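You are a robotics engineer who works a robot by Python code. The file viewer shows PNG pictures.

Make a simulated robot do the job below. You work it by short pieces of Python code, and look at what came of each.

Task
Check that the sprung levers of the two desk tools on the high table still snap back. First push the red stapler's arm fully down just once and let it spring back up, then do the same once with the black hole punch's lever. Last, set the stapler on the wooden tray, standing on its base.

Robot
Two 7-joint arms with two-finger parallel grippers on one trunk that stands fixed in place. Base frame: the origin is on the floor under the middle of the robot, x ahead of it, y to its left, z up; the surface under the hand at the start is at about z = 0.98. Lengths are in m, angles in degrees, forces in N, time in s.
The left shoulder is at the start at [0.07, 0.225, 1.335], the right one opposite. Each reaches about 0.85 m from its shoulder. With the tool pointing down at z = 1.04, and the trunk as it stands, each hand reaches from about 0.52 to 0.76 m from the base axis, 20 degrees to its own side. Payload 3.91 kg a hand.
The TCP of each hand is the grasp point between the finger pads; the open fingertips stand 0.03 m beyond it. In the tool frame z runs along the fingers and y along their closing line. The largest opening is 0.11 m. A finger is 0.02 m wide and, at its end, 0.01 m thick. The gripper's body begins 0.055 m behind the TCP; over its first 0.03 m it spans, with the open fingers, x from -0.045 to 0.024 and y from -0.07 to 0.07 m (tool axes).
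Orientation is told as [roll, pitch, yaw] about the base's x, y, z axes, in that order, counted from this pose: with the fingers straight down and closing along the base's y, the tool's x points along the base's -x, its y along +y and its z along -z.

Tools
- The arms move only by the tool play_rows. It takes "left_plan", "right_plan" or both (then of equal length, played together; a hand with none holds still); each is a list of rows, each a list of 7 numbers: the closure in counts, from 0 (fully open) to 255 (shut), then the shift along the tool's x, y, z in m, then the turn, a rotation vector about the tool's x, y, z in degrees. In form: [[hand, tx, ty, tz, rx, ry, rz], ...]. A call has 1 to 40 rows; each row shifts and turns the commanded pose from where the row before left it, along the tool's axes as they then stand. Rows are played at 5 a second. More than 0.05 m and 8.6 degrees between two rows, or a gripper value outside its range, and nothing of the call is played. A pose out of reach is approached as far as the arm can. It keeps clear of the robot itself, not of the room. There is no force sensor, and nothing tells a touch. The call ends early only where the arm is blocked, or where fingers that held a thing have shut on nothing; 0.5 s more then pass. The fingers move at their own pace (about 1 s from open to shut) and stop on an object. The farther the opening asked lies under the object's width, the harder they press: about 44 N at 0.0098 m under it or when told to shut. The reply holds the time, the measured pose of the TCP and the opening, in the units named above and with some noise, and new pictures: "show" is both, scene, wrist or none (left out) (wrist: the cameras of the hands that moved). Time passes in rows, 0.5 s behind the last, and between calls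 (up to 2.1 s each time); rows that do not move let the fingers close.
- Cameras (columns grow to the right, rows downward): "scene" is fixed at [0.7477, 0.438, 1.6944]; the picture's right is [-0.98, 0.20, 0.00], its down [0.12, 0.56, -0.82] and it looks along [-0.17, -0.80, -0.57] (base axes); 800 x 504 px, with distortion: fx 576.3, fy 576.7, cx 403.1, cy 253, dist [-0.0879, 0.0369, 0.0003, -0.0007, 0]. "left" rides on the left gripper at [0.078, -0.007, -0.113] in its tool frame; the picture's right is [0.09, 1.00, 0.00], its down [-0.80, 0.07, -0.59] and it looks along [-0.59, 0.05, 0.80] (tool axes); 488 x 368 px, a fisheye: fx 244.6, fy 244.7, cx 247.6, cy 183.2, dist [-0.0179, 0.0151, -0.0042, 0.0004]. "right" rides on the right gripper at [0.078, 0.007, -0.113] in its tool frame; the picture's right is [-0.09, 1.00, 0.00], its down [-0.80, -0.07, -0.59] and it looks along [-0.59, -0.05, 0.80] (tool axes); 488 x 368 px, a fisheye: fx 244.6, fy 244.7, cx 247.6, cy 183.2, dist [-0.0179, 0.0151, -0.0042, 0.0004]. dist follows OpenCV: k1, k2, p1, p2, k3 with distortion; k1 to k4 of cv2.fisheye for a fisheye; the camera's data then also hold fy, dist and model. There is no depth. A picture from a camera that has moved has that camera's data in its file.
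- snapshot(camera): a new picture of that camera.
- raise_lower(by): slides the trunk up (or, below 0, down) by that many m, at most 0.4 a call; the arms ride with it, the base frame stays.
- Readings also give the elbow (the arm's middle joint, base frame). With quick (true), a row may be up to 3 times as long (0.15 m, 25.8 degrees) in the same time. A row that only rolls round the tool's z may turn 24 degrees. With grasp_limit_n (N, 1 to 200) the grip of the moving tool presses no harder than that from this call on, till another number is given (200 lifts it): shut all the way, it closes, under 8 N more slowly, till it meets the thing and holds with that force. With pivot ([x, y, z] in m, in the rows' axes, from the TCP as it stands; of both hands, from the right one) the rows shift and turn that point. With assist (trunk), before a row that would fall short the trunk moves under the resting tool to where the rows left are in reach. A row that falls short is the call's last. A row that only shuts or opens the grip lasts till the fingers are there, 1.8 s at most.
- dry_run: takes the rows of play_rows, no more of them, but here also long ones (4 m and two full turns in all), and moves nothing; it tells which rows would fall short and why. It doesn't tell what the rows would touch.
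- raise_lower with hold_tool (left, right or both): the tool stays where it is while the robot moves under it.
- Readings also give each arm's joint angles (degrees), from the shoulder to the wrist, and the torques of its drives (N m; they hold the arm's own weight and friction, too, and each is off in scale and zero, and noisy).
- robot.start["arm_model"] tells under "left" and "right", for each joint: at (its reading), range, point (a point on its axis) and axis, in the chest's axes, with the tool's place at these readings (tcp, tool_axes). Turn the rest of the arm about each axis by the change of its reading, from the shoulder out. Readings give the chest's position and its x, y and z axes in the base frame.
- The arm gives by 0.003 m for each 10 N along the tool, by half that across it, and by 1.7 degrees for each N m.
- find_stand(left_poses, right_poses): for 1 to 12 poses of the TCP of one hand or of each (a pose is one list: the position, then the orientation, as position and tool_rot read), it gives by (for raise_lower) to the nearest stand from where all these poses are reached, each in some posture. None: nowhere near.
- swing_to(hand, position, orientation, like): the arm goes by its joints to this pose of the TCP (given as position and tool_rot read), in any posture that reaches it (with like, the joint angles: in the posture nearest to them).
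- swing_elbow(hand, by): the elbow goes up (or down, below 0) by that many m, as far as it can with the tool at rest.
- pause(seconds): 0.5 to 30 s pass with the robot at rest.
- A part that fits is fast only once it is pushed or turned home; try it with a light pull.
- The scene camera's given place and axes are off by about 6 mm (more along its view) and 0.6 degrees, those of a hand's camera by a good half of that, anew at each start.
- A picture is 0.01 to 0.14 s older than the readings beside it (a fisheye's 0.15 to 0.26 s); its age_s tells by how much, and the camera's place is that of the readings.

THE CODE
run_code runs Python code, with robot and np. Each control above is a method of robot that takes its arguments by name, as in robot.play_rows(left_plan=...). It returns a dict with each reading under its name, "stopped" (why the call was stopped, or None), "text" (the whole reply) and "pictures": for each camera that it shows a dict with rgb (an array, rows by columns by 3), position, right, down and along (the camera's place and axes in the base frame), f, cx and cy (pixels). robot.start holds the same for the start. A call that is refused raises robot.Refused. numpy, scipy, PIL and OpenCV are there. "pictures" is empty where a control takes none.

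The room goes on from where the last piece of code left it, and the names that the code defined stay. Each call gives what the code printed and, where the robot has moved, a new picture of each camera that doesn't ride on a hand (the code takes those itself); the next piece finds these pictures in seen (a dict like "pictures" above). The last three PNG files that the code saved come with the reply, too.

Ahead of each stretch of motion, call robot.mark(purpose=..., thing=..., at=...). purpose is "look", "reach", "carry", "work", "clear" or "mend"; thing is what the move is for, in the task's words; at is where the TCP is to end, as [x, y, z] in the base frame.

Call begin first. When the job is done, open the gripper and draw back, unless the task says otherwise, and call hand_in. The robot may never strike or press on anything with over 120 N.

Request:
begin()

```text
The code runs in /workdir/runs/start0.
clock: 0.0
left_position: [0.4369, -0.0824, 1.3416]
left_tool_rot: [0.2, 0.0, 0.0]
left_opening: 0.11
left_joint angles: [144.3, -9.2, -112.0, 70.5, -83.7, 60.2, 162.0]
left_joint torques: [14.18, 7.84, 3.74, -4.0, 0.13, 0.01, -0.15]
left_elbow: [0.2467, 0.1581, 1.5688]
right_position: [0.3769, -0.4445, 1.2399]
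right_tool_rot: [0.0, 0.0, -0.1]
right_opening: 0.1099
right_joint angles: [3.2, 124.5, 3.5, 109.0, -84.0, 34.6, 111.0]
right_joint torques: [7.46, 11.44, 6.8, -3.72, 0.19, 0.0, 0.06]
right_elbow: [0.0821, -0.4697, 1.5071]
trunk travel left (down, up): [-0.83, 0.11]
chest position: [0.0049, -0.0031, 1.3358]
chest axes: [[1.0, 0.0, -0.0032], [0.0, 1.0, 0.0024], [0.0032, -0.0024, 1.0]]
at 0 s; pictures: scene
```

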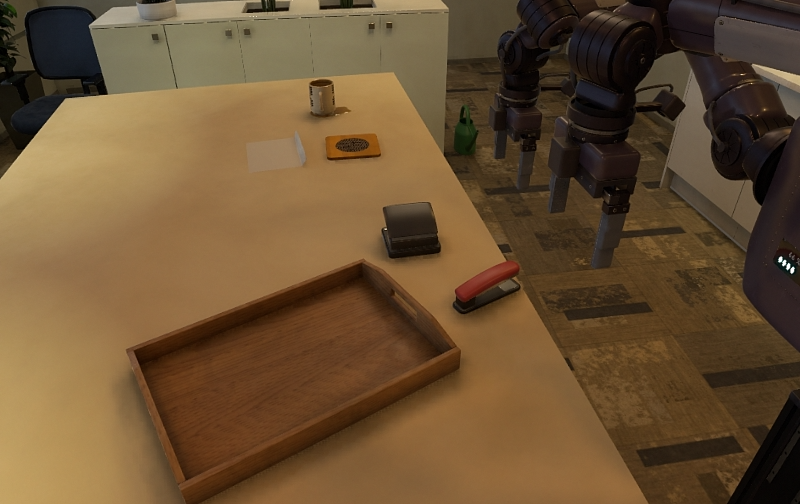

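```python
import numpy as np, cv2
from PIL import Image
print(robot.start.keys())
print(robot.start['arm_model'])
P={}
for c in ['scene','left','right']:
    r=robot.snapshot(camera=c)
    P[c]=r['pictures'][c]
    print({k:v for k,v in P[c].items() if k!='rgb'})
im=Image.fromarray(P['scene']['rgb']).crop((350,180,550,340)).resize((1200,960),Image.BICUBIC); im.save('a.png')
Image.fromarray(P['left']['rgb']).resize((976,736),Image.BICUBIC).save('l.png')
Image.fromarray(P['right']['rgb']).resize((976,736),Image.BICUBIC).save('r.png')
```

```text
dict_keys(['stopped', 'text', 'clock', 'left_position', 'left_tool_rot', 'left_opening', 'left_joint angles', 'left_joint torques', 'left_elbow', 'right_position', 'right_tool_rot', 'right_opening', 'right_joint angles', 'right_joint torques', 'right_elbow', 'trunk travel left (down, up)', 'chest position', 'chest axes', 'pictures', 'arm_model'])
{'left': {'at': [144.28, -9.17, -112.0, 70.51, -83.72, 60.18, 161.97], 'range': [[-66.0, 170.0], [-23.0, 147.0], [-147.0, 147.0], [2.0, 144.0], [-84.0, 84.0], [-115.0, 115.0], [-172.0, 172.0]], 'point': [[0.0657, 0.1582, 0.0], [0.0657, 0.2282, -0.0001], [0.1174, 0.2141, 0.0722], [0.2422, 0.1627, 0.2342], [0.365, -0.0953, 0.2378], [0.4271, -0.0753, 0.2008], [0.4274, -0.0755, 0.1458]], 'axis': [[0.0, -1.0, 0.0024], [-0.8137, 0.0014, 0.5813], [-0.5738, 0.1575, -0.8037], [0.7892, 0.3687, -0.4912], [-0.4679, -0.1572, -0.8697], [-0.3092, 0.951, -0.0055], [-0.0058, 0.004, 1.0]], 'slides': [False, False, False, False, False, False, False], 'tcp': [0.4282, -0.0761, 0.0108], 'tool_axes': [[-1.0, 0.0003, -0.0058], [0.0004, 1.0, -0.004], [0.0058, -0.004, -1.0]]}, 'right': {'at': [3.25, 124.53, 3.46, 109.03, -83.99, 34.6, 111.03], 'range': [[-66.0, 170.0], [-23.0, 147.0], [-147.0, 147.0], [2.0, 144.0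], [-84.0, 84.0], [-115.0, 115.0], [-172.0, 172.0]], 'point': [[0.0657, -0.1518, 0.0008], [0.0657, -0.2218, 0.0009], [0.0627, -0.2958, 0.052], [0.0754, -0.4678, 0.1735], [0.352, -0.3974, 0.1616], [0.3677, -0.4374, 0.1001], [0.368, -0.4376, 0.0451]], 'axis': [[0.0, -1.0, 0.0024], [-0.9982, -0.0001, -0.0599], [-0.0339, -0.8225, 0.5677], [-0.1094, 0.5677, 0.8159], [0.2918, -0.7663, 0.5724], [0.9335, 0.3585, 0.004], [0.0057, -0.0036, -1.0]], 'slides': [False, False, False, False, False, False, False], 'tcp': [0.3688, -0.4381, -0.0899], 'tool_axes': [[-1.0, 0.0004, -0.0057], [0.0004, 1.0, -0.0036], [0.0057, -0.0036, -1.0]]}}
{'position': array([0.7477, 0.438 , 1.6944]), 'right': array([-0.9792,  0.2027,  0.    ]), 'down': array([ 0.1165,  0.5627, -0.8184]), 'along': array([-0.1659, -0.8014, -0.5747]), 'f': 576.3, 'cx': 403.1, 'cy': 253.0, 'fy': 576.7, 'dist': array([-0.0879,  0.0369,  0.0003, -0.0007,  0.    ]), 'model': 'radial', 'age_s': 0.126}
{'position': array([ 0.3591, -0.0908,  1.4559]), 'right': array([-0.0887,  0.9961,  0.    ]), 'down': array([0.8012, 0.0714, 0.5941]), 'along': array([ 0.5918,  0.0527, -0.8043]), 'f': 244.6, 'cx': 247.6, 'cy': 183.2, 'fy': 244.7, 'dist': array([-0.0179,  0.0151, -0.0042,  0.0004]), 'model': 'fisheye', 'age_s': 0.204}
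{'position': array([ 0.2977, -0.4359,  1.3519]), 'right': array([0.0899, 0.996 , 0.0038]), 'down': array([ 0.8011, -0.0746,  0.5939]), 'along': array([ 0.5918, -0.0503, -0.8045]), 'f': 244.6, 'cx': 247.6, 'cy': 183.2, 'fy': 244.7, 'dist': array([-0.0179,  0.0151, -0.0042,  0.0004]), 'model': 'fisheye', 'age_s': 0.219}
at 0 s; pictures: a.png, l.png, r.png
```

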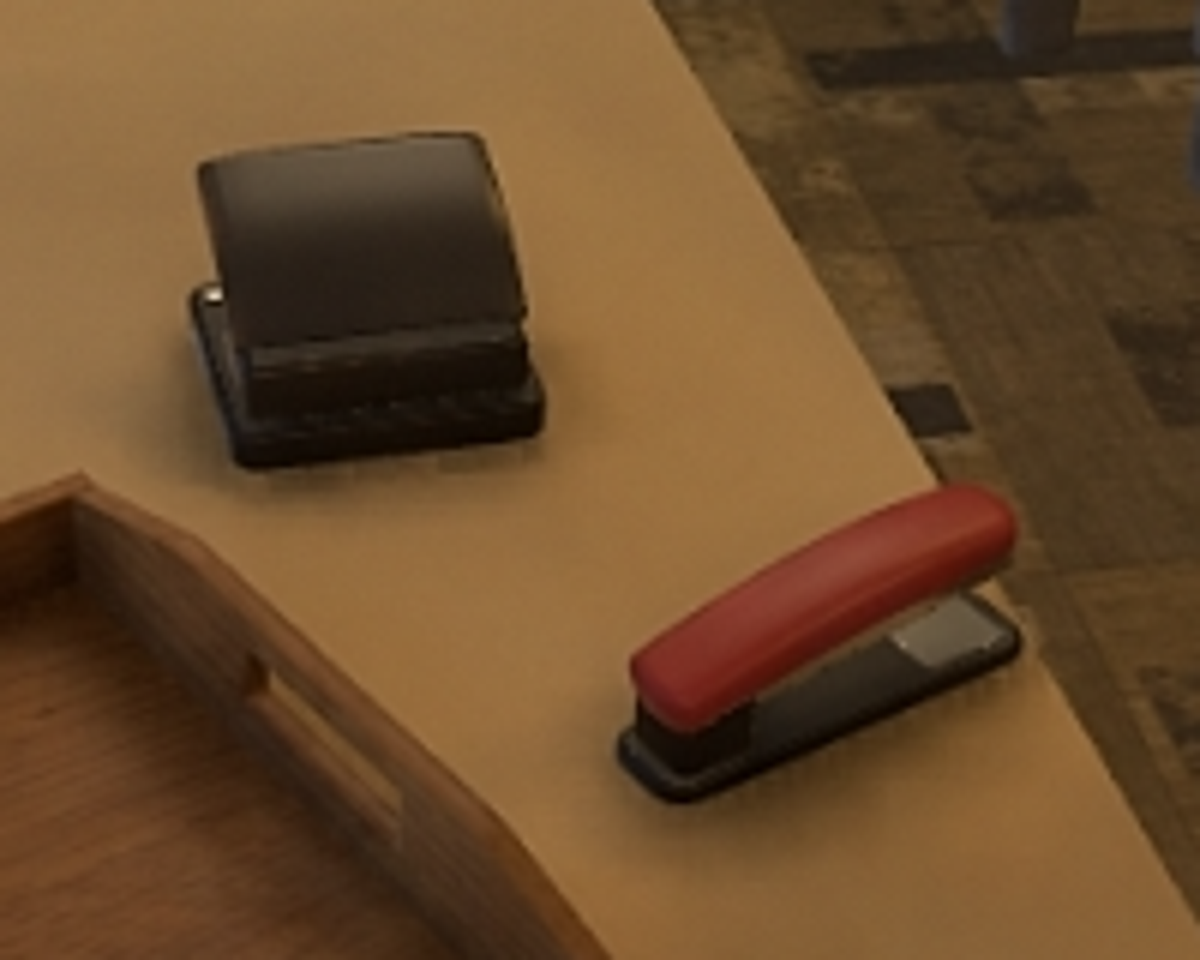

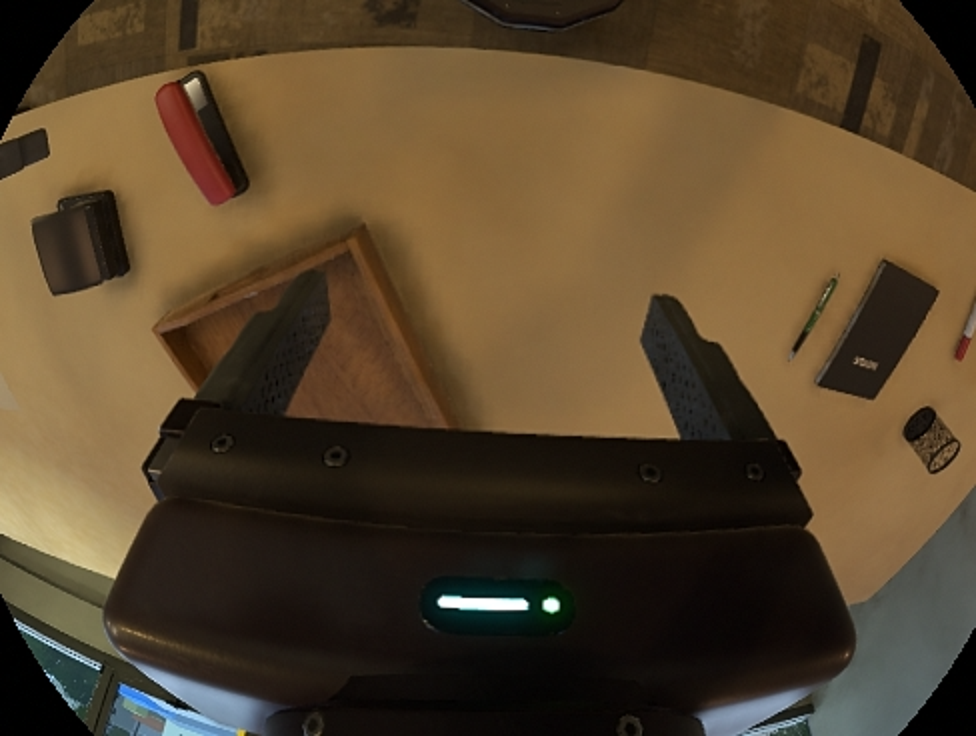

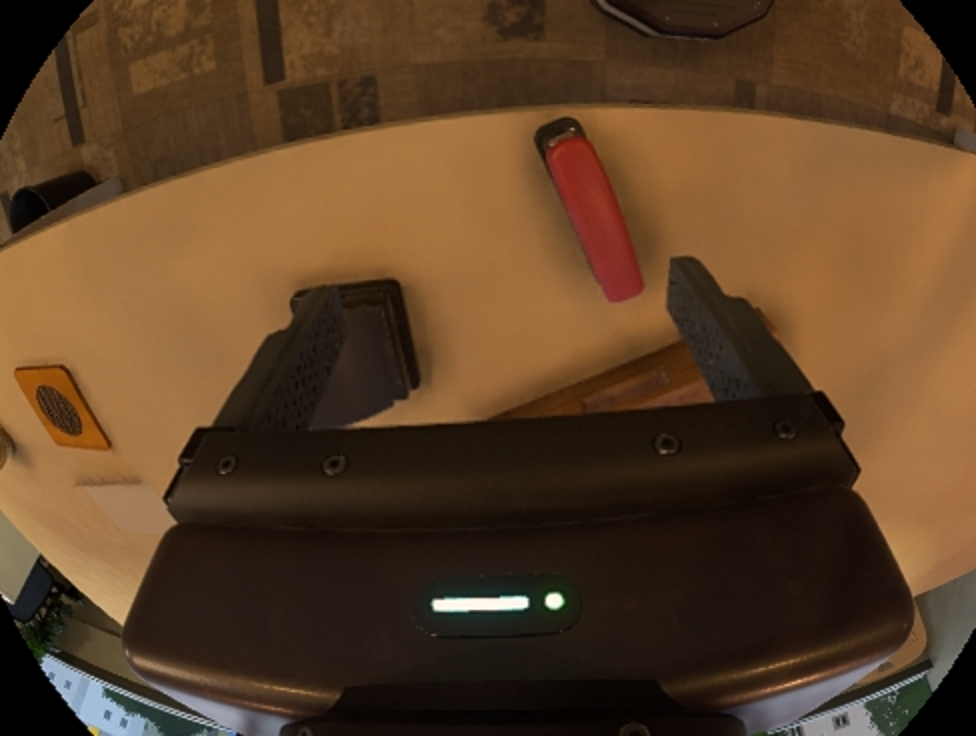

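```python
def K(p): return np.array([[p['f'],0,p['cx']],[0,p['fy'],p['cy']],[0,0,1.]])
def Rm(p): return np.stack([p['right'],p['down'],p['along']],1)
def ray(p,u,v):
    a=np.array([[[u,v]]],float)
    if p['model']=='fisheye': n=cv2.fisheye.undistortPoints(a,K(p),np.array(p['dist'],float))[0,0]
    else: n=cv2.undistortPoints(a,K(p),np.array(p['dist'],float))[0,0]
    d=Rm(p)@np.array([n[0],n[1],1]); return np.array(p['position']),d/np.linalg.norm(d)
def onz(p,u,v,z):
    o,d=ray(p,u,v); return o+d*(z-o[2])/d[2]
def proj(p,X):
    X=np.atleast_2d(np.array(X,float)); c=(X-p['position'])@Rm(p)
    if p['model']=='fisheye': return cv2.fisheye.projectPoints(c[None],np.zeros(3),np.zeros(3),K(p),np.array(p['dist'],float))[0][0]
    return cv2.projectPoints(c,np.zeros(3),np.zeros(3),K(p),np.array(p['dist'],float))[0][:,0]
def tri(obs):
    A=np.zeros((3,3));b=np.zeros(3);rs=[ray(*o) for o in obs]
    for o,d in rs:
        M=np.eye(3)-np.outer(d,d);A+=M;b+=M@o
    X=np.linalg.solve(A,b)
    return X,[np.linalg.norm(np.cross(X-o,d)) for o,d in rs]
def crop(p,box,s,name,gam=1.0,pts=None,grid=10):
    x0,y0,x1,y1=box
    a=(255*(p['rgb']/255.)**gam).astype(np.uint8)
    im=cv2.resize(a[y0:y1,x0:x1],None,fx=s,fy=s,interpolation=cv2.INTER_CUBIC)
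    im=np.ascontiguousarray(im)
    T=lambda u,v:(int(round((u-x0+.5)*s)),int(round((v-y0+.5)*s)))
    for u in range((x0//grid+1)*grid,x1,grid):
        x,_=T(u,0); cv2.line(im,(x,0),(x,8),(255,255,255),1); cv2.putText(im,str(u),(x-12,20),0,0.4,(255,255,255),1)
    for v in range((y0//grid+1)*grid,y1,grid):
        _,y=T(0,v); cv2.line(im,(0,y),(8,y),(255,255,255),1); cv2.putText(im,str(v),(10,y+4),0,0.4,(255,255,255),1)
    if pts is not None:
        for q in proj(p,pts): cv2.circle(im,T(*q),2,(0,255,0),-1)
    Image.fromarray(im).save(name)
np.set_printoptions(precision=4,suppress=True)
crop(P['scene'],(440,245,540,325),12,'a.png',0.7)
crop(P['left'],(0,20,140,160),8,'l.png',0.7)
crop(P['right'],(130,40,340,230),6,'r.png',0.7)
```

```text
at 0 s; pictures: a.png, l.png, r.png
```

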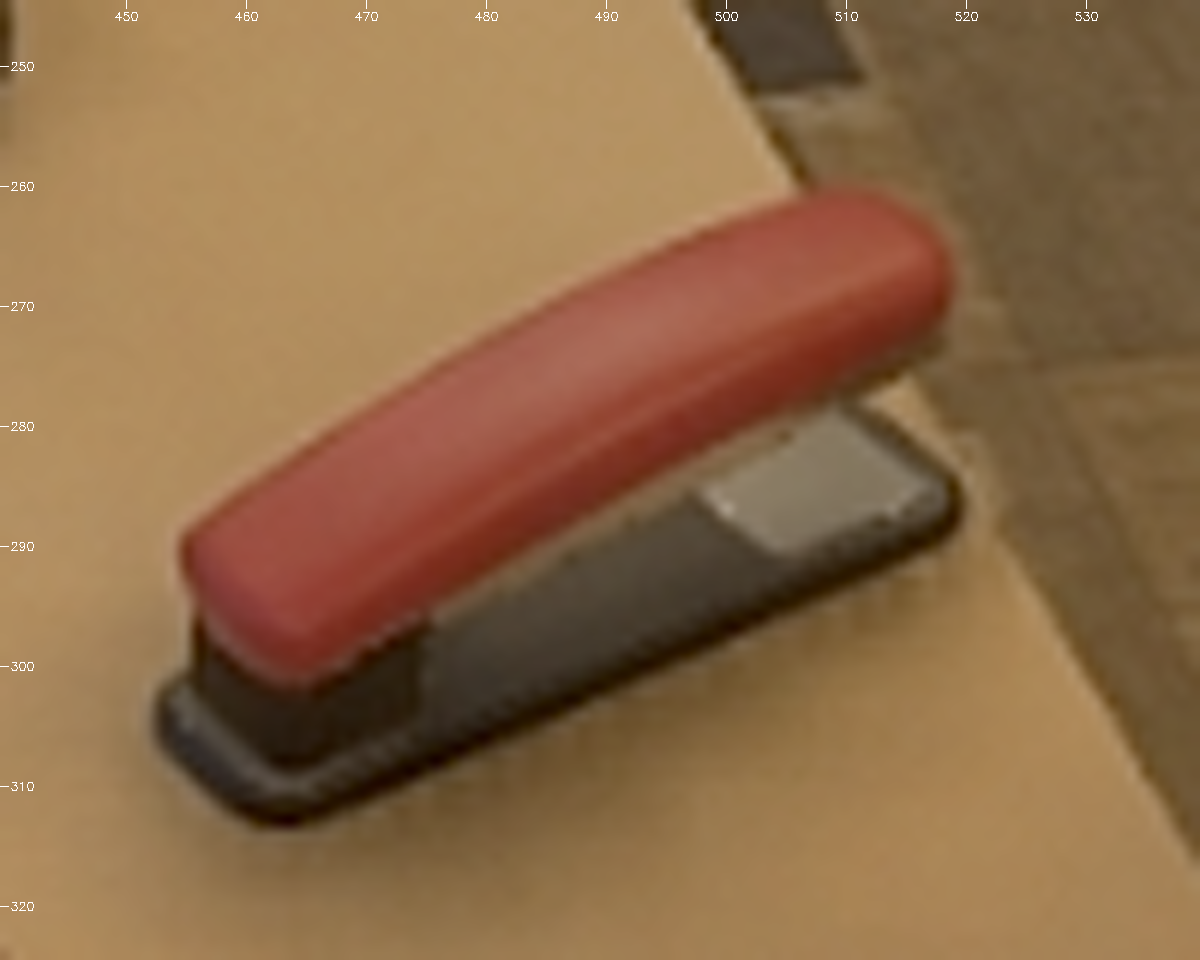

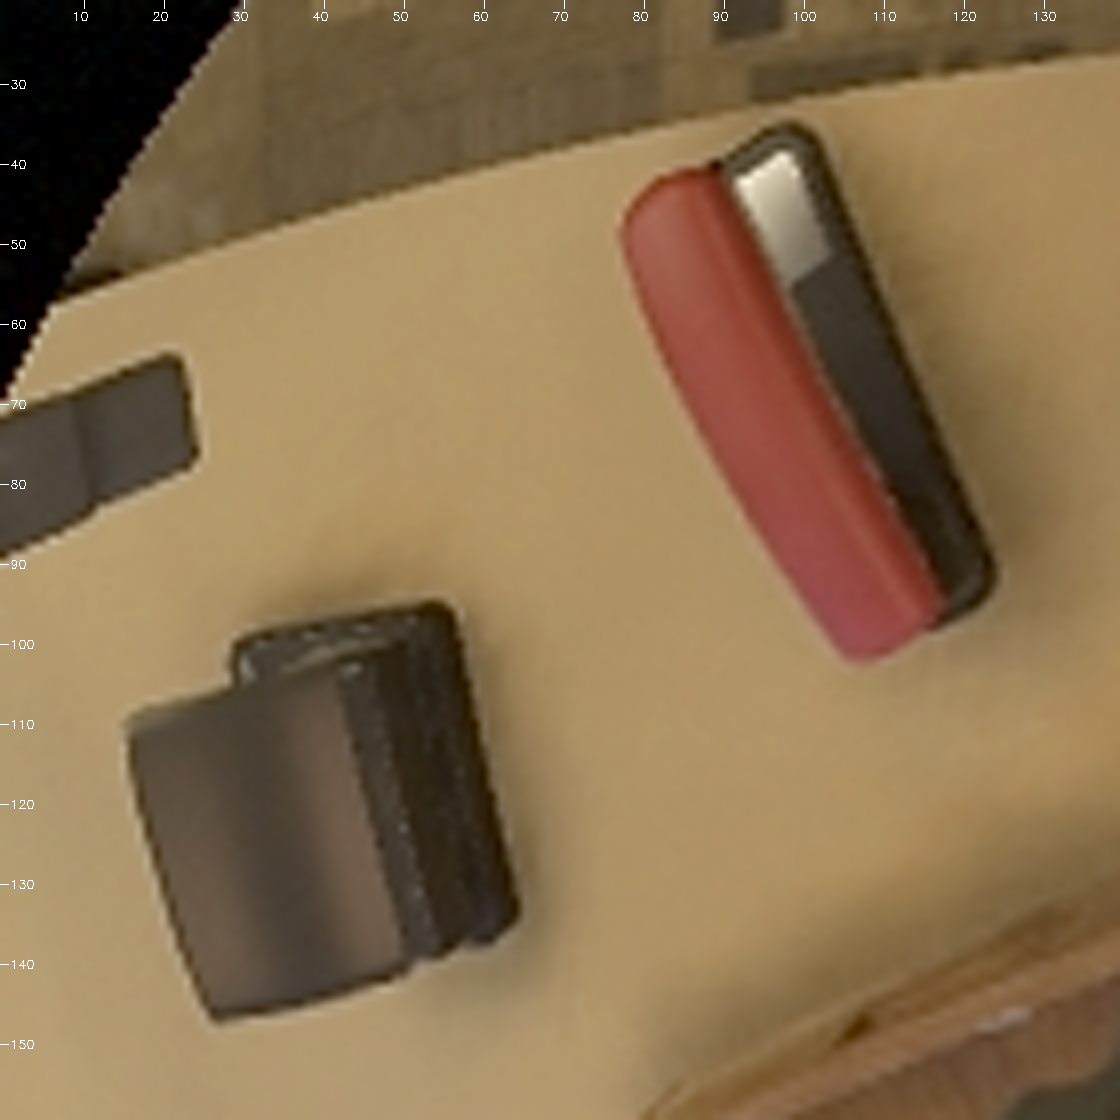

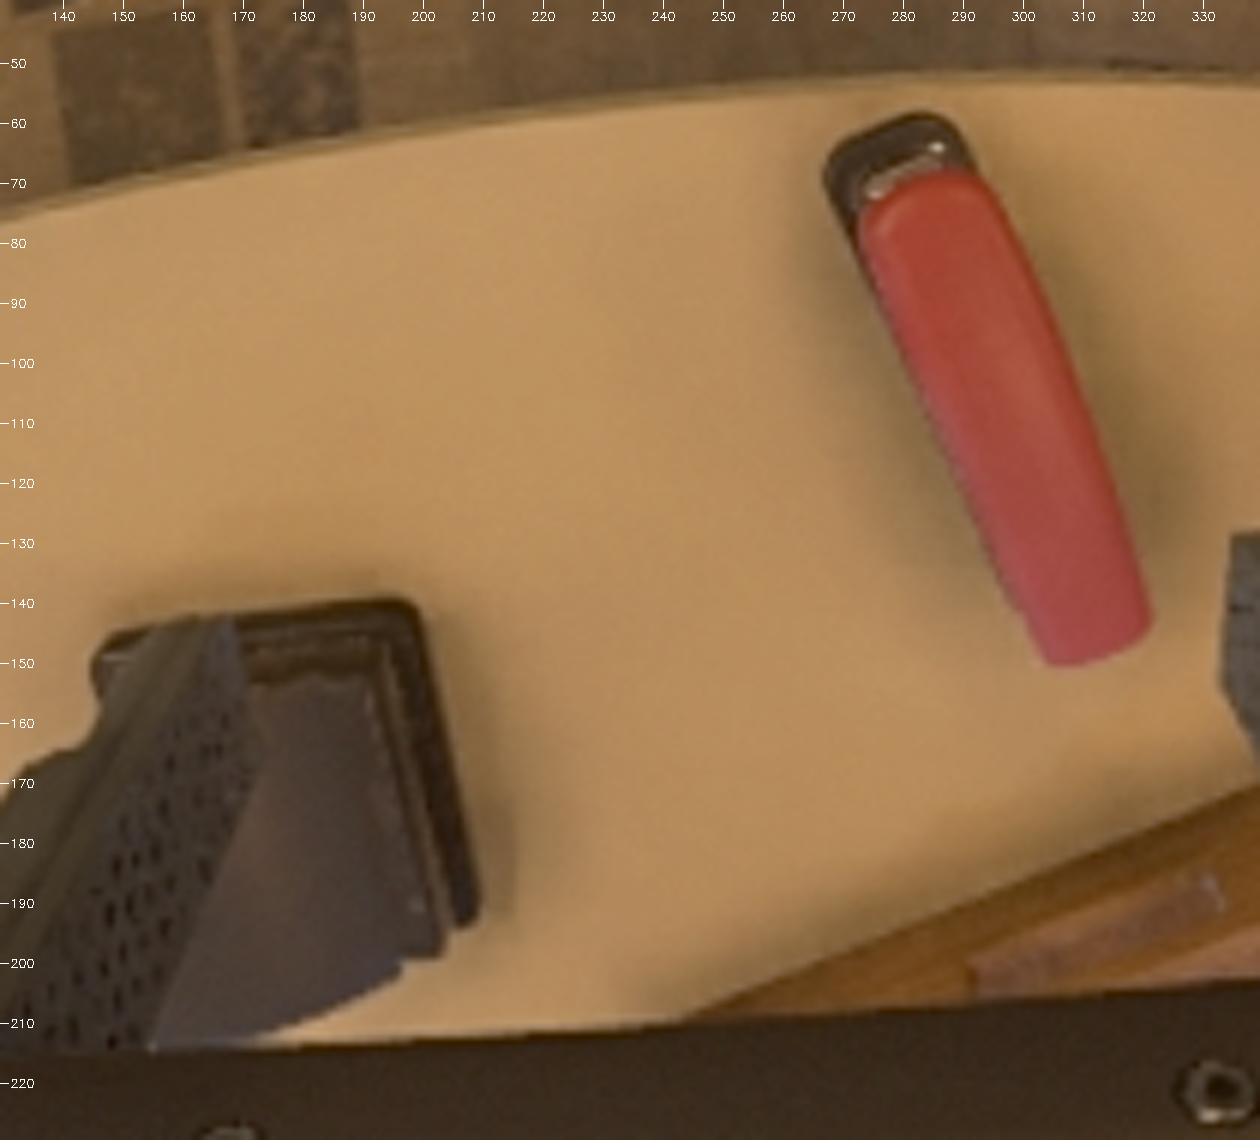

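```python
S,L,R=P['scene'],P['left'],P['right']
print('anvil front left',tri([(S,516.5,285),(L,98.3,38.5),(R,286.5,63.3)]))
print('anvil rear left',tri([(S,505,290.7),(L,104,51.3)]))
print('red rear right',tri([(S,455.3,289.5),(L,105.5,101.5),(R,304,149.5)]))
print('tray c1',tri([(S,460,349),(L,182,112.5),(R,380,154.5)]))
print('tray c2',tri([(S,363.3,259.3),(L,76.5,164.5)]))
crop(S,(370,190,455,270),13,'a.png',0.5)
crop(S,(110,245,480,504),3,'b.png',0.8,grid=20)
crop(L,(60,90,250,230),6,'l.png',0.7)
```

```text
anvil front left (array([ 0.3573, -0.3831,  0.9997]), [np.float64(0.005924892685014613), np.float64(0.010369838221947045), np.float64(0.0051435172839654686)])
anvil rear left (array([ 0.3908, -0.358 ,  1.0147]), [np.float64(0.0065814560203861375), np.float64(0.006581456020386223)])
red rear right (array([ 0.4876, -0.3624,  1.0257]), [np.float64(0.0046016003378474045), np.float64(0.009431513912880886), np.float64(0.005433930143498978)])
tray c1 (array([ 0.5174, -0.2113,  1.0125]), [np.float64(0.007001018764086146), np.float64(0.01151937626557254), np.float64(0.01002230099371604)])
tray c2 (array([ 0.6403, -0.4701,  1.0438]), [np.float64(0.0037086421781976136), np.float64(0.0037086421781978053)])
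at 0 s; pictures: a.png, b.png, l.png
```

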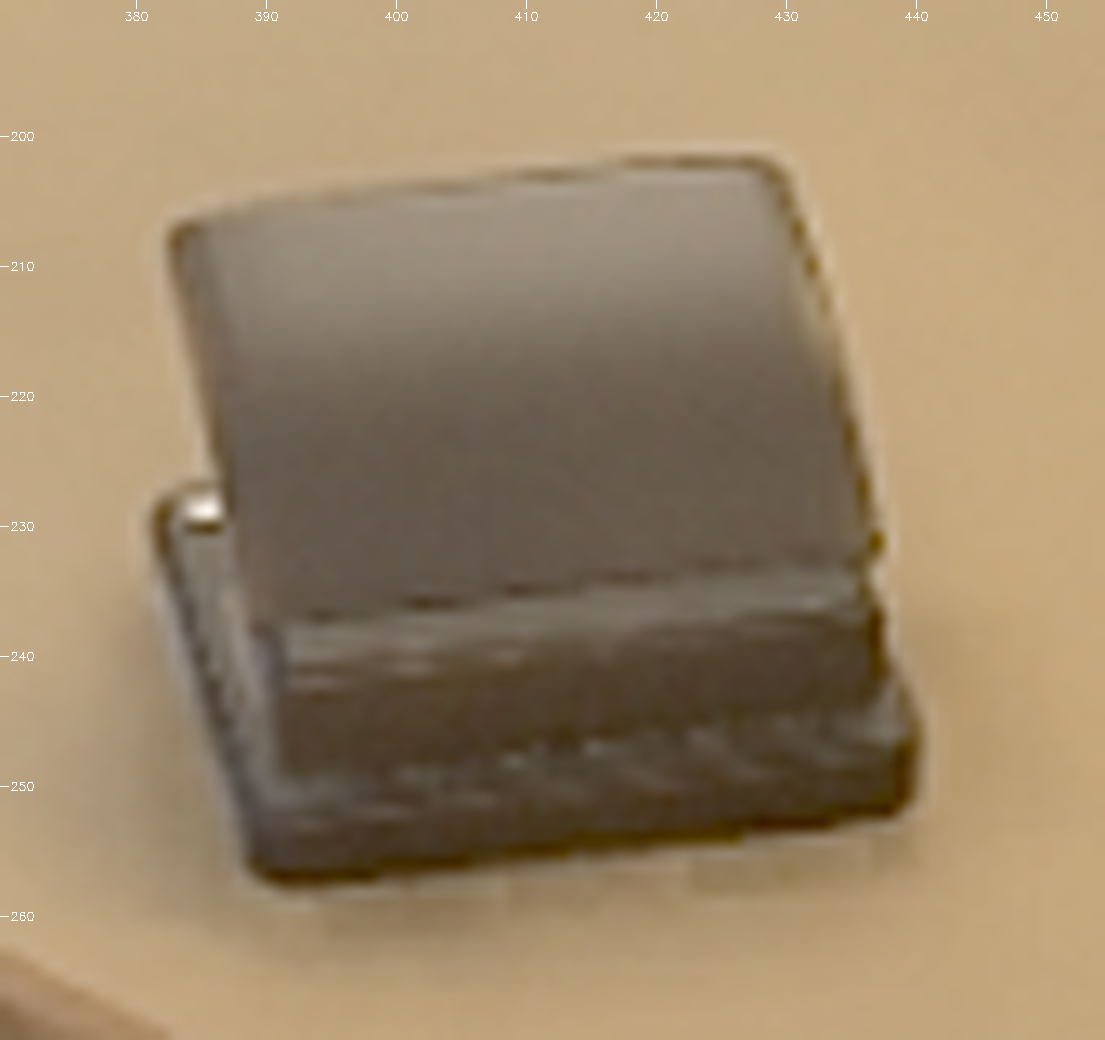

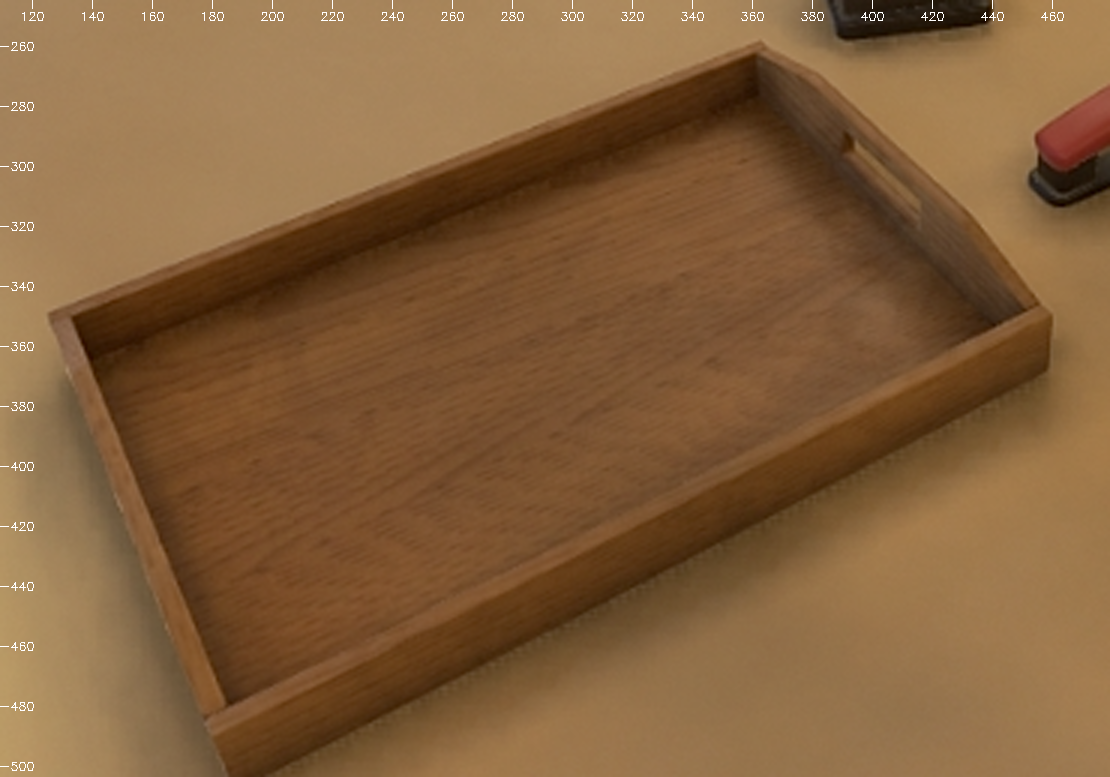

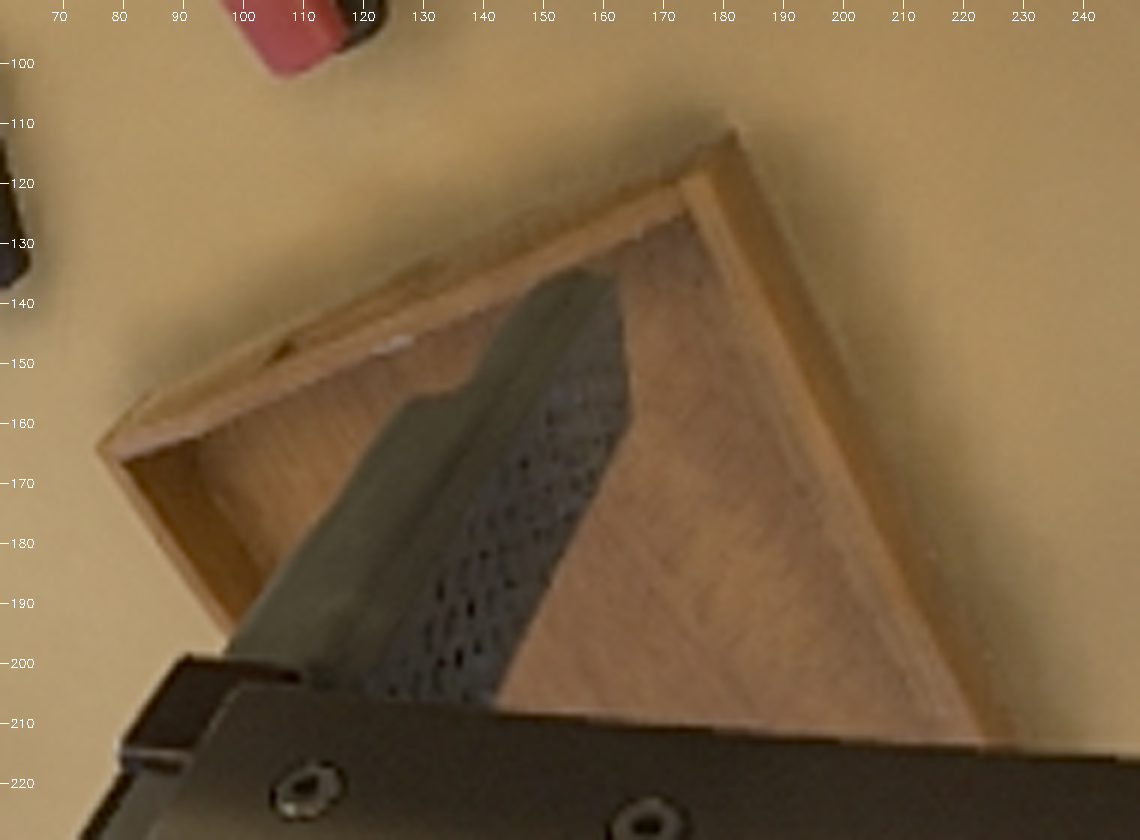

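```python
from scipy.spatial.transform import Rotation as Rot
R0=np.diag([-1.,1,-1])
def Rtool(rpy): return Rot.from_euler('xyz',rpy,degrees=True).as_matrix()@R0
st=robot.start
def tips(h,r):
    Rt=Rtool(r[h+'_tool_rot']);p=np.array(r[h+'_position']);o=r[h+'_opening']/2
    return np.array([p+Rt@np.array([x,s*(o+t),0.03]) for s in(-1,1) for x in(-.01,.01) for t in (0,.01)])
pts=np.vstack([tips('left',st),tips('right',st)])
crop(S,(480,130,630,280),7,'a.png',0.55,pts)
crop(L,(0,50,400,220),4,'l.png',0.6,pts,grid=20)
crop(R,(0,110,400,280),4,'r.png',0.6,tips('right',st),grid=20)
```

```text
at 0 s; pictures: a.png, l.png, r.png
```

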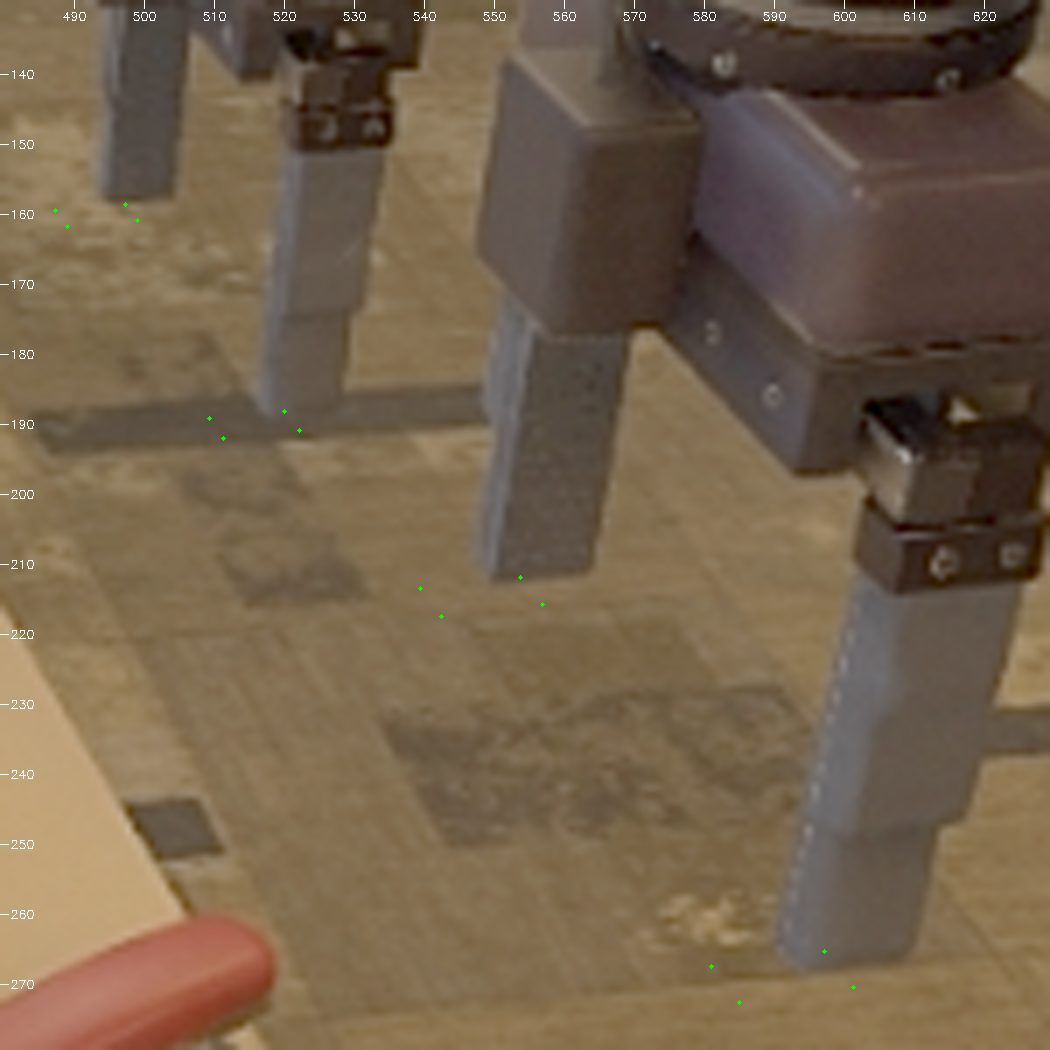

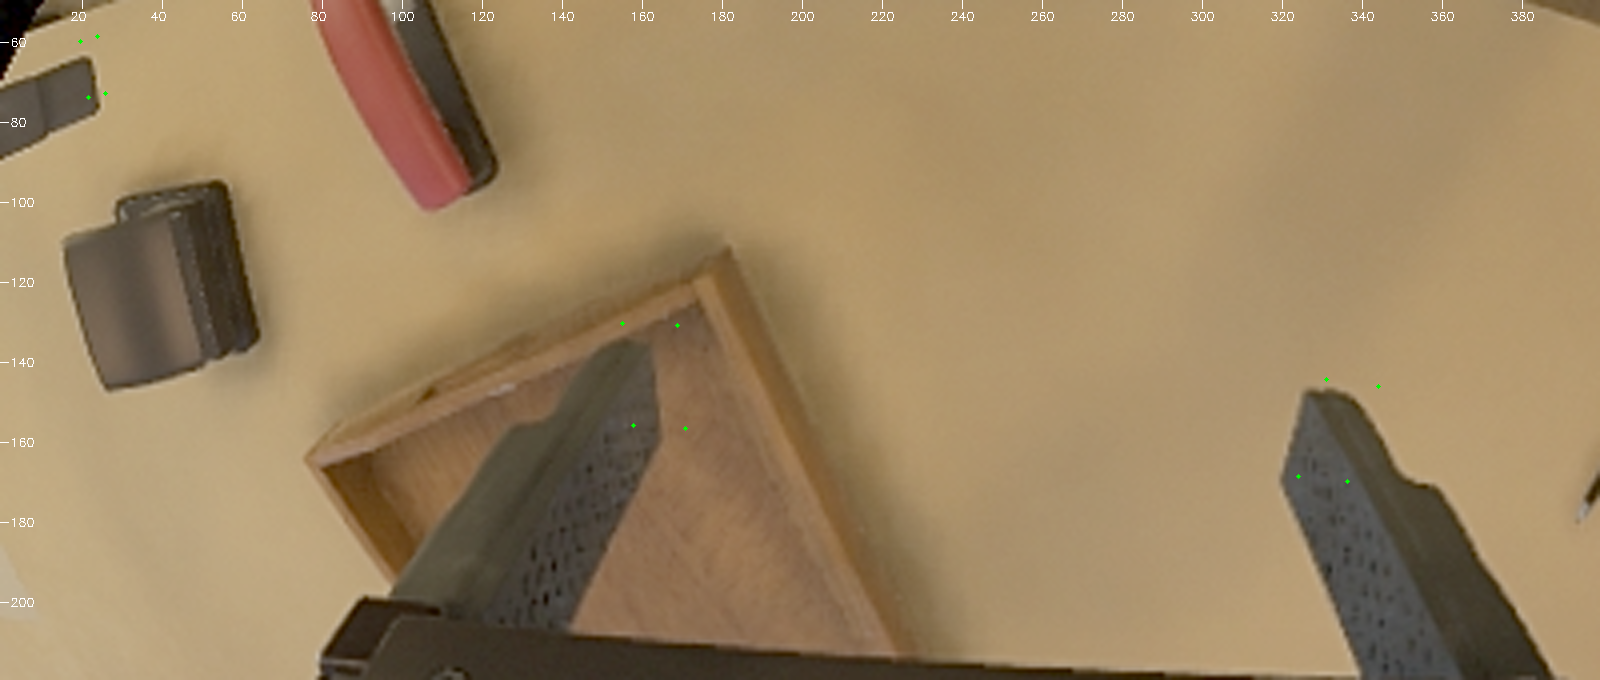

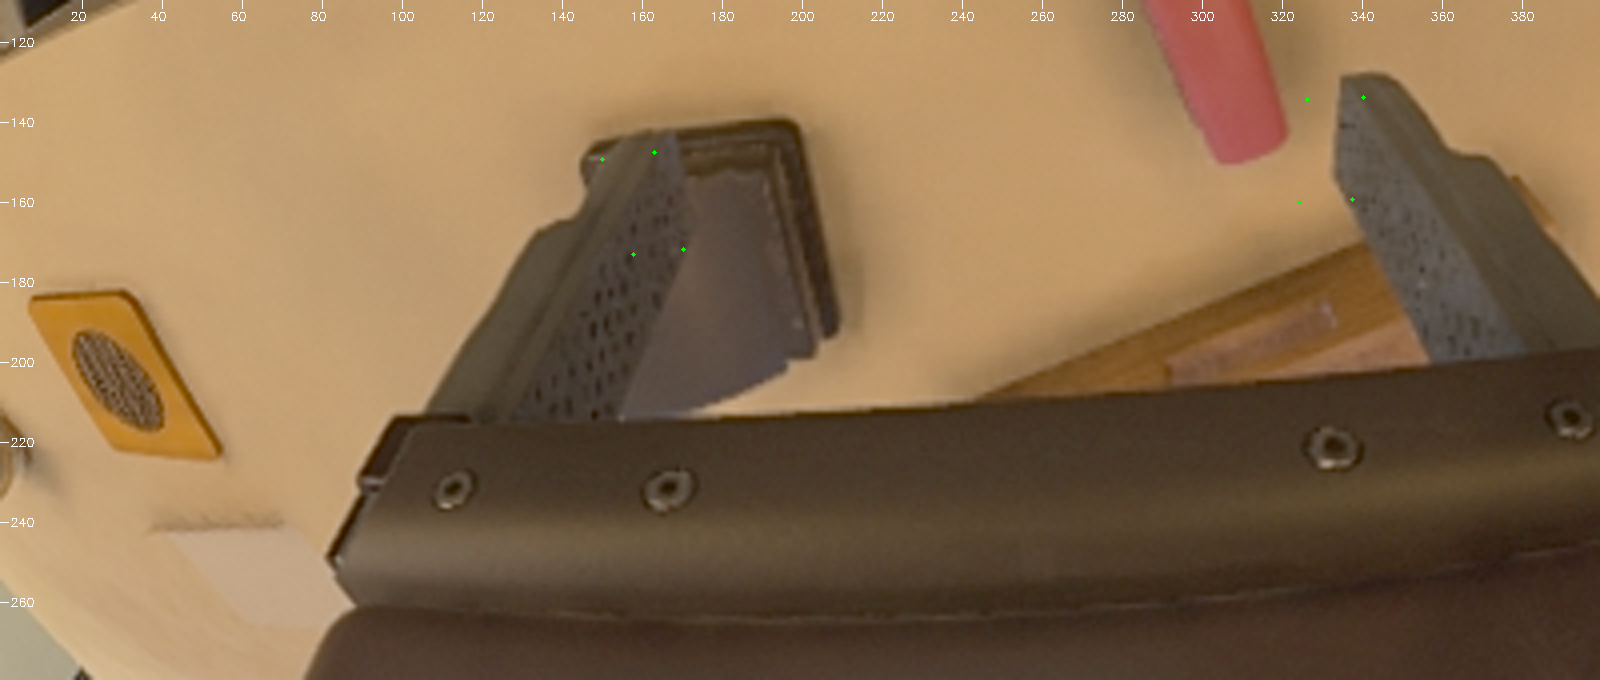

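```python
from scipy.optimize import least_squares
def fix(p,e):
    q=dict(p);M=Rm(p)
    U,_,Vt=np.linalg.svd(M);M=U@Vt
    q['position']=np.array(p['position'])+M@e[:3]
    M2=M@Rot.from_rotvec(e[3:]).as_matrix()
    q['right'],q['down'],q['along']=M2.T
    return q
def tp(h,r,x,y,z=0.03): return np.array(r[h+'_position'])+Rtool(r[h+'_tool_rot'])@np.array([x,y,z])
# nominal hand cams in tool frame
def incam(h):
    p=P[h];Rt=Rtool(st[h+'_tool_rot']);q=dict(p)
    q['position']=Rt.T@(p['position']-np.array(st[h+'_position']))
    for k in('right','down','along'): q[k]=Rt.T@p[k]
    return q
for h in('left','right'): print({k:v for k,v in incam(h).items() if k in('position','right','down','along')})
def nomcam(h):
    s=1 if h=='left' else -1
    q=dict(P[h]);q['position']=np.array([0.078,-0.007*s,-0.113]);q['right']=np.array([0.0893*s,0.996,0]);q['down']=np.array([-0.8011,0.0718*s,-0.594]);q['along']=np.array([-0.5918,0.053*s,0.8044]);return q
PIC={'S':('scene',S),'L':('left',L),'R':('right',R),'Lt':('left',nomcam('left')),'Rt':('right',nomcam('right'))}
known=[('S',tp('right',st,-.01,-.055),494.5,158.3),('S',tp('right',st,.01,-.055),504.3,157.3),
('S',tp('right',st,-.01,.064),518,189.3),('S',tp('right',st,.01,.064),528.3,187.7),
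('S',tp('left',st,-.01,-.055),549.7,212.7),('S',tp('left',st,.01,-.055),564,211),
('S',tp('left',st,-.01,.064),593.5,268.3),('S',tp('left',st,.01,.064),609.5,266),
('Lt',[.01,-.055,.03],162.5,136),('Lt',[-.01,-.055,.03],164.7,160),('Lt',[.01,.055,.03],325.5,147.3),('Lt',[-.01,.055,.03],319.5,170),
('Rt',[.01,-.055,.03],168,142.3),('Rt',[-.01,-.055,.03],174,165),('Rt',[.01,.055,.03],334.5,128.5),('Rt',[-.01,.055,.03],332.7,153),
('L',tp('right',st,.01,.064),22.5,63),('L',tp('right',st,-.01,.064),24.7,77.3)]
feats={'anvil fl':[('S',516.5,285),('L',98.3,38),('R',286.8,63)],
'anvil rl':[('S',505,290.9),('L',104,51.3)],
'tray c1 top':[('S',460.3,349.3),('L',177.3,117.3)],
'tray c1 bot':[('S',458.7,367.3),('L',181.5,110.5),('R',378.5,153)],
'tray c2 top':[('S',363,258.3),('L',75.3,164.5)],
'punch lever far tip':[('S',382.3,206.7),('L',26.3,147.5)],
'punch lever near tip':[('S',429.3,201.5),('L',15,109.3)],
'punch lever far hinge':[('S',389,237.3),('L',51,141),('R',196.5,201)],
'punch base near':[('S',439.5,252),('L',56,94.3),('R',199,139)],
'punch base far':[('S',389,257.8),('L',65.3,135.7)],
'coaster':[('S',352.3,144.5),('R',29,204.5)],
}
def BA(verbose=True):
    global E,X3
    names=list(feats);cams=['scene','left','right']
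    x0=np.concatenate([np.zeros(18)]+[tri([(PIC[k][1],u,v) for k,u,v in feats[n]])[0] for n in names])
    sig=np.concatenate([[.006,.006,.01],np.radians([.6]*3)]+[[.0035]*3,np.radians([.35]*3)]*2)
    def f(x):
        e={c:x[6*i:6*i+6] for i,c in enumerate(cams)}
        C={k:fix(p,e[c]) for k,(c,p) in PIC.items()}
        r=[x[:18]/sig]
        for k,X,u,v in known: r.append((proj(C[k],X)[0]-[u,v])/0.8)
        for i,n in enumerate(names):
            for k,u,v in feats[n]: r.append((proj(C[k],x[18+3*i:21+3*i])[0]-[u,v])/0.7)
        return np.concatenate(r)
    s=least_squares(f,x0,loss='soft_l1',f_scale=1.5,x_scale=0.01)
    E={c:s.x[6*i:6*i+6] for i,c in enumerate(cams)}
    X3={n:s.x[18+3*i:21+3*i] for i,n in enumerate(names)}
    if verbose:
        for c in cams: print(c,E[c][:3],np.degrees(E[c][3:]))
        for n in names: print(n,X3[n],[np.round(proj(fix(PIC[k][1],E[PIC[k][0]]),X3[n])[0]-[u,v],1).tolist() for k,u,v in feats[n]])
        print('known',np.round(s.fun[18:18+2*len(known)],1))
BA()
def C(k): return fix(PIC[k][1],E[PIC[k][0]])
```

```text
{'position': array([ 0.0778, -0.008 , -0.1143]), 'right': array([0.0887, 0.9961, 0.0035]), 'down': array([-0.8012,  0.0735, -0.5938]), 'along': array([-0.5918,  0.0499,  0.8045])}
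{'position': array([ 0.0792,  0.0085, -0.112 ]), 'right': array([-0.0882,  0.9962, -0.0038]), 'down': array([-0.8012, -0.0732, -0.5939]), 'along': array([-0.5919, -0.0493,  0.8045])}
scene [-0.0021  0.0049  0.0101] [ 0.0188 -0.3471  0.0074]
left [ 0.0024 -0.0002 -0.0007] [ 0.4837 -0.0268  0.5154]
right [-0.0012  0.0004  0.0035] [-0.6377 -0.4642 -0.1163]
anvil fl [ 0.3595 -0.3875  0.9895] [[0.3, 0.1], [-0.0, 0.0], [-0.1, 0.2]]
anvil rl [ 0.3894 -0.3733  0.9916] [[-0.2, -0.2], [0.2, -0.2]]
tray c1 top [ 0.5271 -0.2082  1.0225] [[0.1, 0.1], [-0.1, 0.1]]
tray c1 bot [ 0.5275 -0.2091  0.9807] [[-0.1, -0.2], [0.3, 0.0], [-0.1, -0.1]]
tray c2 top [ 0.6458 -0.49    1.0243] [[-0.2, -0.3], [0.4, -0.3]]
punch lever far tip [ 0.5822 -0.63    1.0529] [[0.0, 0.0], [-0.0, 0.0]]
punch lever near tip [ 0.4774 -0.6318  1.0522] [[0.1, 0.1], [-0.1, 0.1]]
punch lever far hinge [ 0.5811 -0.5587  1.0196] [[-0.0, 0.1], [-0.0, -0.6], [-0.1, 0.4]]
punch base near [ 0.4755 -0.5383  0.9814] [[0.3, 0.0], [0.2, 0.4], [-0.2, -0.0]]
punch base far [ 0.586  -0.5352  0.9845] [[-0.0, -0.0], [0.0, -0.0]]
coaster [ 0.5907 -1.1025  0.9895] [[0.0, 0.1], [-0.1, 0.1]]
known [ 0.   0.2  0.4  0.3 -1.2 -1.2 -0.4 -0.5  0.   0.6  0.5  0.7 -0.4 -0.2
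  0.2 -0.1  0.2 -0.9  0.7  1.1 -0.  -0.9 -0.8  1.2 -0.3 -1.9  1.2  0.8
  0.1 -0.9 -0.7  1.4 -0.8 -0.1 -0.8 -0.3]
at 0 s; pictures: none, as the robot has not moved
```

```python
Sc,Lc,Rc=C('S'),C('L'),C('R')
print('base left edge bottom S',onz(Sc,467,312.7,.98),onz(Sc,517.5,290,.98))
print('base left edge L',onz(Lc,102.5,39,.981),onz(Lc,123.5,88,.981))
print('base right edge R',onz(Rc,267,71,.982),onz(Rc,273,83,.982),'front',onz(Rc,270,63,.981),onz(Rc,282,58,.981))
print('rear S',onz(Sc,452.7,306,.981),onz(Sc,460,312.7,.981))
for n,uv in dict(c1=(460.3,349.3),c2=(363,258.3),c3=(125.3,349.3),c4=(179.5,488)).items(): print(n,onz(Sc,*uv,1.023))
def redmask(p):
    a=cv2.resize(p['rgb'],None,fx=4,fy=4,interpolation=cv2.INTER_CUBIC).astype(float)
    return (a[...,1]/(a[...,0]+1)<0.57)&(a[...,0]>50)
def inside(p,m,X):
    q=np.round((proj(p,X)+.5)*4-.5).astype(int)
    ok=(q[:,0]>=0)&(q[:,0]<m.shape[1])&(q[:,1]>=0)&(q[:,1]<m.shape[0])
    r=np.zeros(len(X),bool);r[ok]=m[q[ok,1],q[ok,0]];return r
g=np.stack(np.meshgrid(np.arange(.34,.52,.0015),np.arange(-.44,-.3,.0015),np.arange(.99,1.08,.0015),indexing='ij'),-1).reshape(-1,3)
for p in(Sc,Lc,Rc): g=g[inside(p,redmask(p),g)]
c=g.mean(0);w,v=np.linalg.eigh(np.cov(g[:,:2].T));ax=v[:,1]*np.sign(v[0,1]);print(c,np.degrees(np.arctan2(ax[1],ax[0])))
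s=(g[:,:2]-c[:2])@ax;t=(g[:,:2]-c[:2])@[-ax[1],ax[0]]
for s0 in np.arange(-.08,.08,.008):
    m=abs(s-s0)<.002
    if m.any():
        m2=m&(abs(t)<.002)
        print(round(s0,3),c[:2]+s0*ax,'t',t[m].min().round(4),t[m].max().round(4),'z',g[m2,2].min().round(4) if m2.any() else 0,g[m2,2].max().round(4) if m2.any() else 0)
```

```text
base left edge bottom S [ 0.4743 -0.3394  0.98  ] [ 0.3582 -0.3838  0.98  ]
base left edge L [ 0.3632 -0.3823  0.981 ] [ 0.4753 -0.3389  0.981 ]
base right edge R [ 0.3714 -0.4165  0.982 ] [ 0.391  -0.4087  0.982 ] front [ 0.3594 -0.4112  0.981 ] [ 0.3525 -0.393   0.981 ]
rear S [ 0.4956 -0.3622  0.981 ] [ 0.4874 -0.3409  0.981 ]
c1 [ 0.5273 -0.2079  1.023 ]
c2 [ 0.6455 -0.4907  1.023 ]
c3 [ 1.0663 -0.3151  1.023 ]
c4 [ 0.9499 -0.0354  1.023 ]
[ 0.4259 -0.377   1.0224] 21.461146172660712
-0.064 [ 0.3663 -0.4005] t -0.0141 0.0168 z 1.0005 1.041
-0.056 [ 0.3738 -0.3975] t -0.0163 0.0182 z 1.0005 1.0455
-0.048 [ 0.3812 -0.3946] t -0.0168 0.0188 z 1.002 1.05
-0.04 [ 0.3887 -0.3917] t -0.0176 0.0194 z 1.002 1.0545
-0.032 [ 0.3961 -0.3888] t -0.0176 0.0195 z 1.0005 1.05
-0.024 [ 0.4036 -0.3858] t -0.0181 0.0195 z 1.0005 1.05
-0.016 [ 0.411  -0.3829] t -0.018 0.0196 z 0.999 1.05
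-0.008 [ 0.4184 -0.38  ] t -0.0185 0.0196 z 0.9975 1.05
-0.0 [ 0.4259 -0.377 ] t -0.0185 0.0197 z 0.9975 1.05
0.008 [ 0.4333 -0.3741] t -0.0179 0.0192 z 0.996 1.0485
0.016 [ 0.4408 -0.3712] t -0.0178 0.0198 z 0.9945 1.047
0.024 [ 0.4482 -0.3683] t -0.0178 0.0184 z 0.9915 1.047
0.032 [ 0.4557 -0.3653] t -0.0186 0.0185 z 0.993 1.0455
0.04 [ 0.4631 -0.3624] t -0.0185 0.0185 z 0.99 1.044
0.048 [ 0.4706 -0.3595] t -0.0185 0.0186 z 0.99 1.0425
0.056 [ 0.478  -0.3566] t -0.0184 0.0172 z 0.993 1.041
0.064 [ 0.4855 -0.3536] t -0.0164 0.0173 z 0.999 1.0305
0.072 [ 0.4929 -0.3507] t -0.005 0.0126 z 1.0095 1.0185
at 0 s; pictures: none, as the robot has not moved
```

```python
from scipy.spatial.transform import Slerp
cmd={'p':np.array(st['right_position']),'R':Rtool([0,0,0])}
def rows_for(poses,start=None):
    p,Rt=(cmd['p'],cmd['R']) if start is None else start
    rows=[]
    for g,q,Rq in poses:
        rows.append([float(g)]+(Rt.T@(np.array(q)-p)).tolist()+np.degrees(Rot.from_matrix(Rt.T@Rq).as_rotvec()).tolist())
        p,Rt=np.array(q,float),Rq
    return rows
Y=lambda y:Rtool([0,0,y])
way=[(255,[.381,-.395,1.10],Y(21.3)),(255,[.381,-.395,1.035],Y(21.3)),(255,[.381,-.395,1.12],Y(21.3)),
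(255,[.53,-.615,1.12],Y(1)),(255,[.53,-.62,1.035],Y(1)),(255,[.53,-.615,1.12],Y(1)),
(80,[.426,-.378,1.12],Y(21.3)),(80,[.426,-.378,1.013],Y(21.3)),(80,[.426,-.378,1.12],Y(21.3)),(80,[.72,-.293,1.12],Y(22.5)),(80,[.72,-.293,1.02],Y(22.5))]
print(robot.dry_run(right_plan=rows_for(way))['text'])
```

```text
right hand would fall short: row 5, 10, 11 (row 5: joint 1 at its end (1 is at the shoulder); short by 0.004 m and 0.0 degrees; the last pose is in reach with the trunk moved by -0.05 m; with assist the robot looks for a place from which the rows are in reach)
at 0 s; pictures: scene
```

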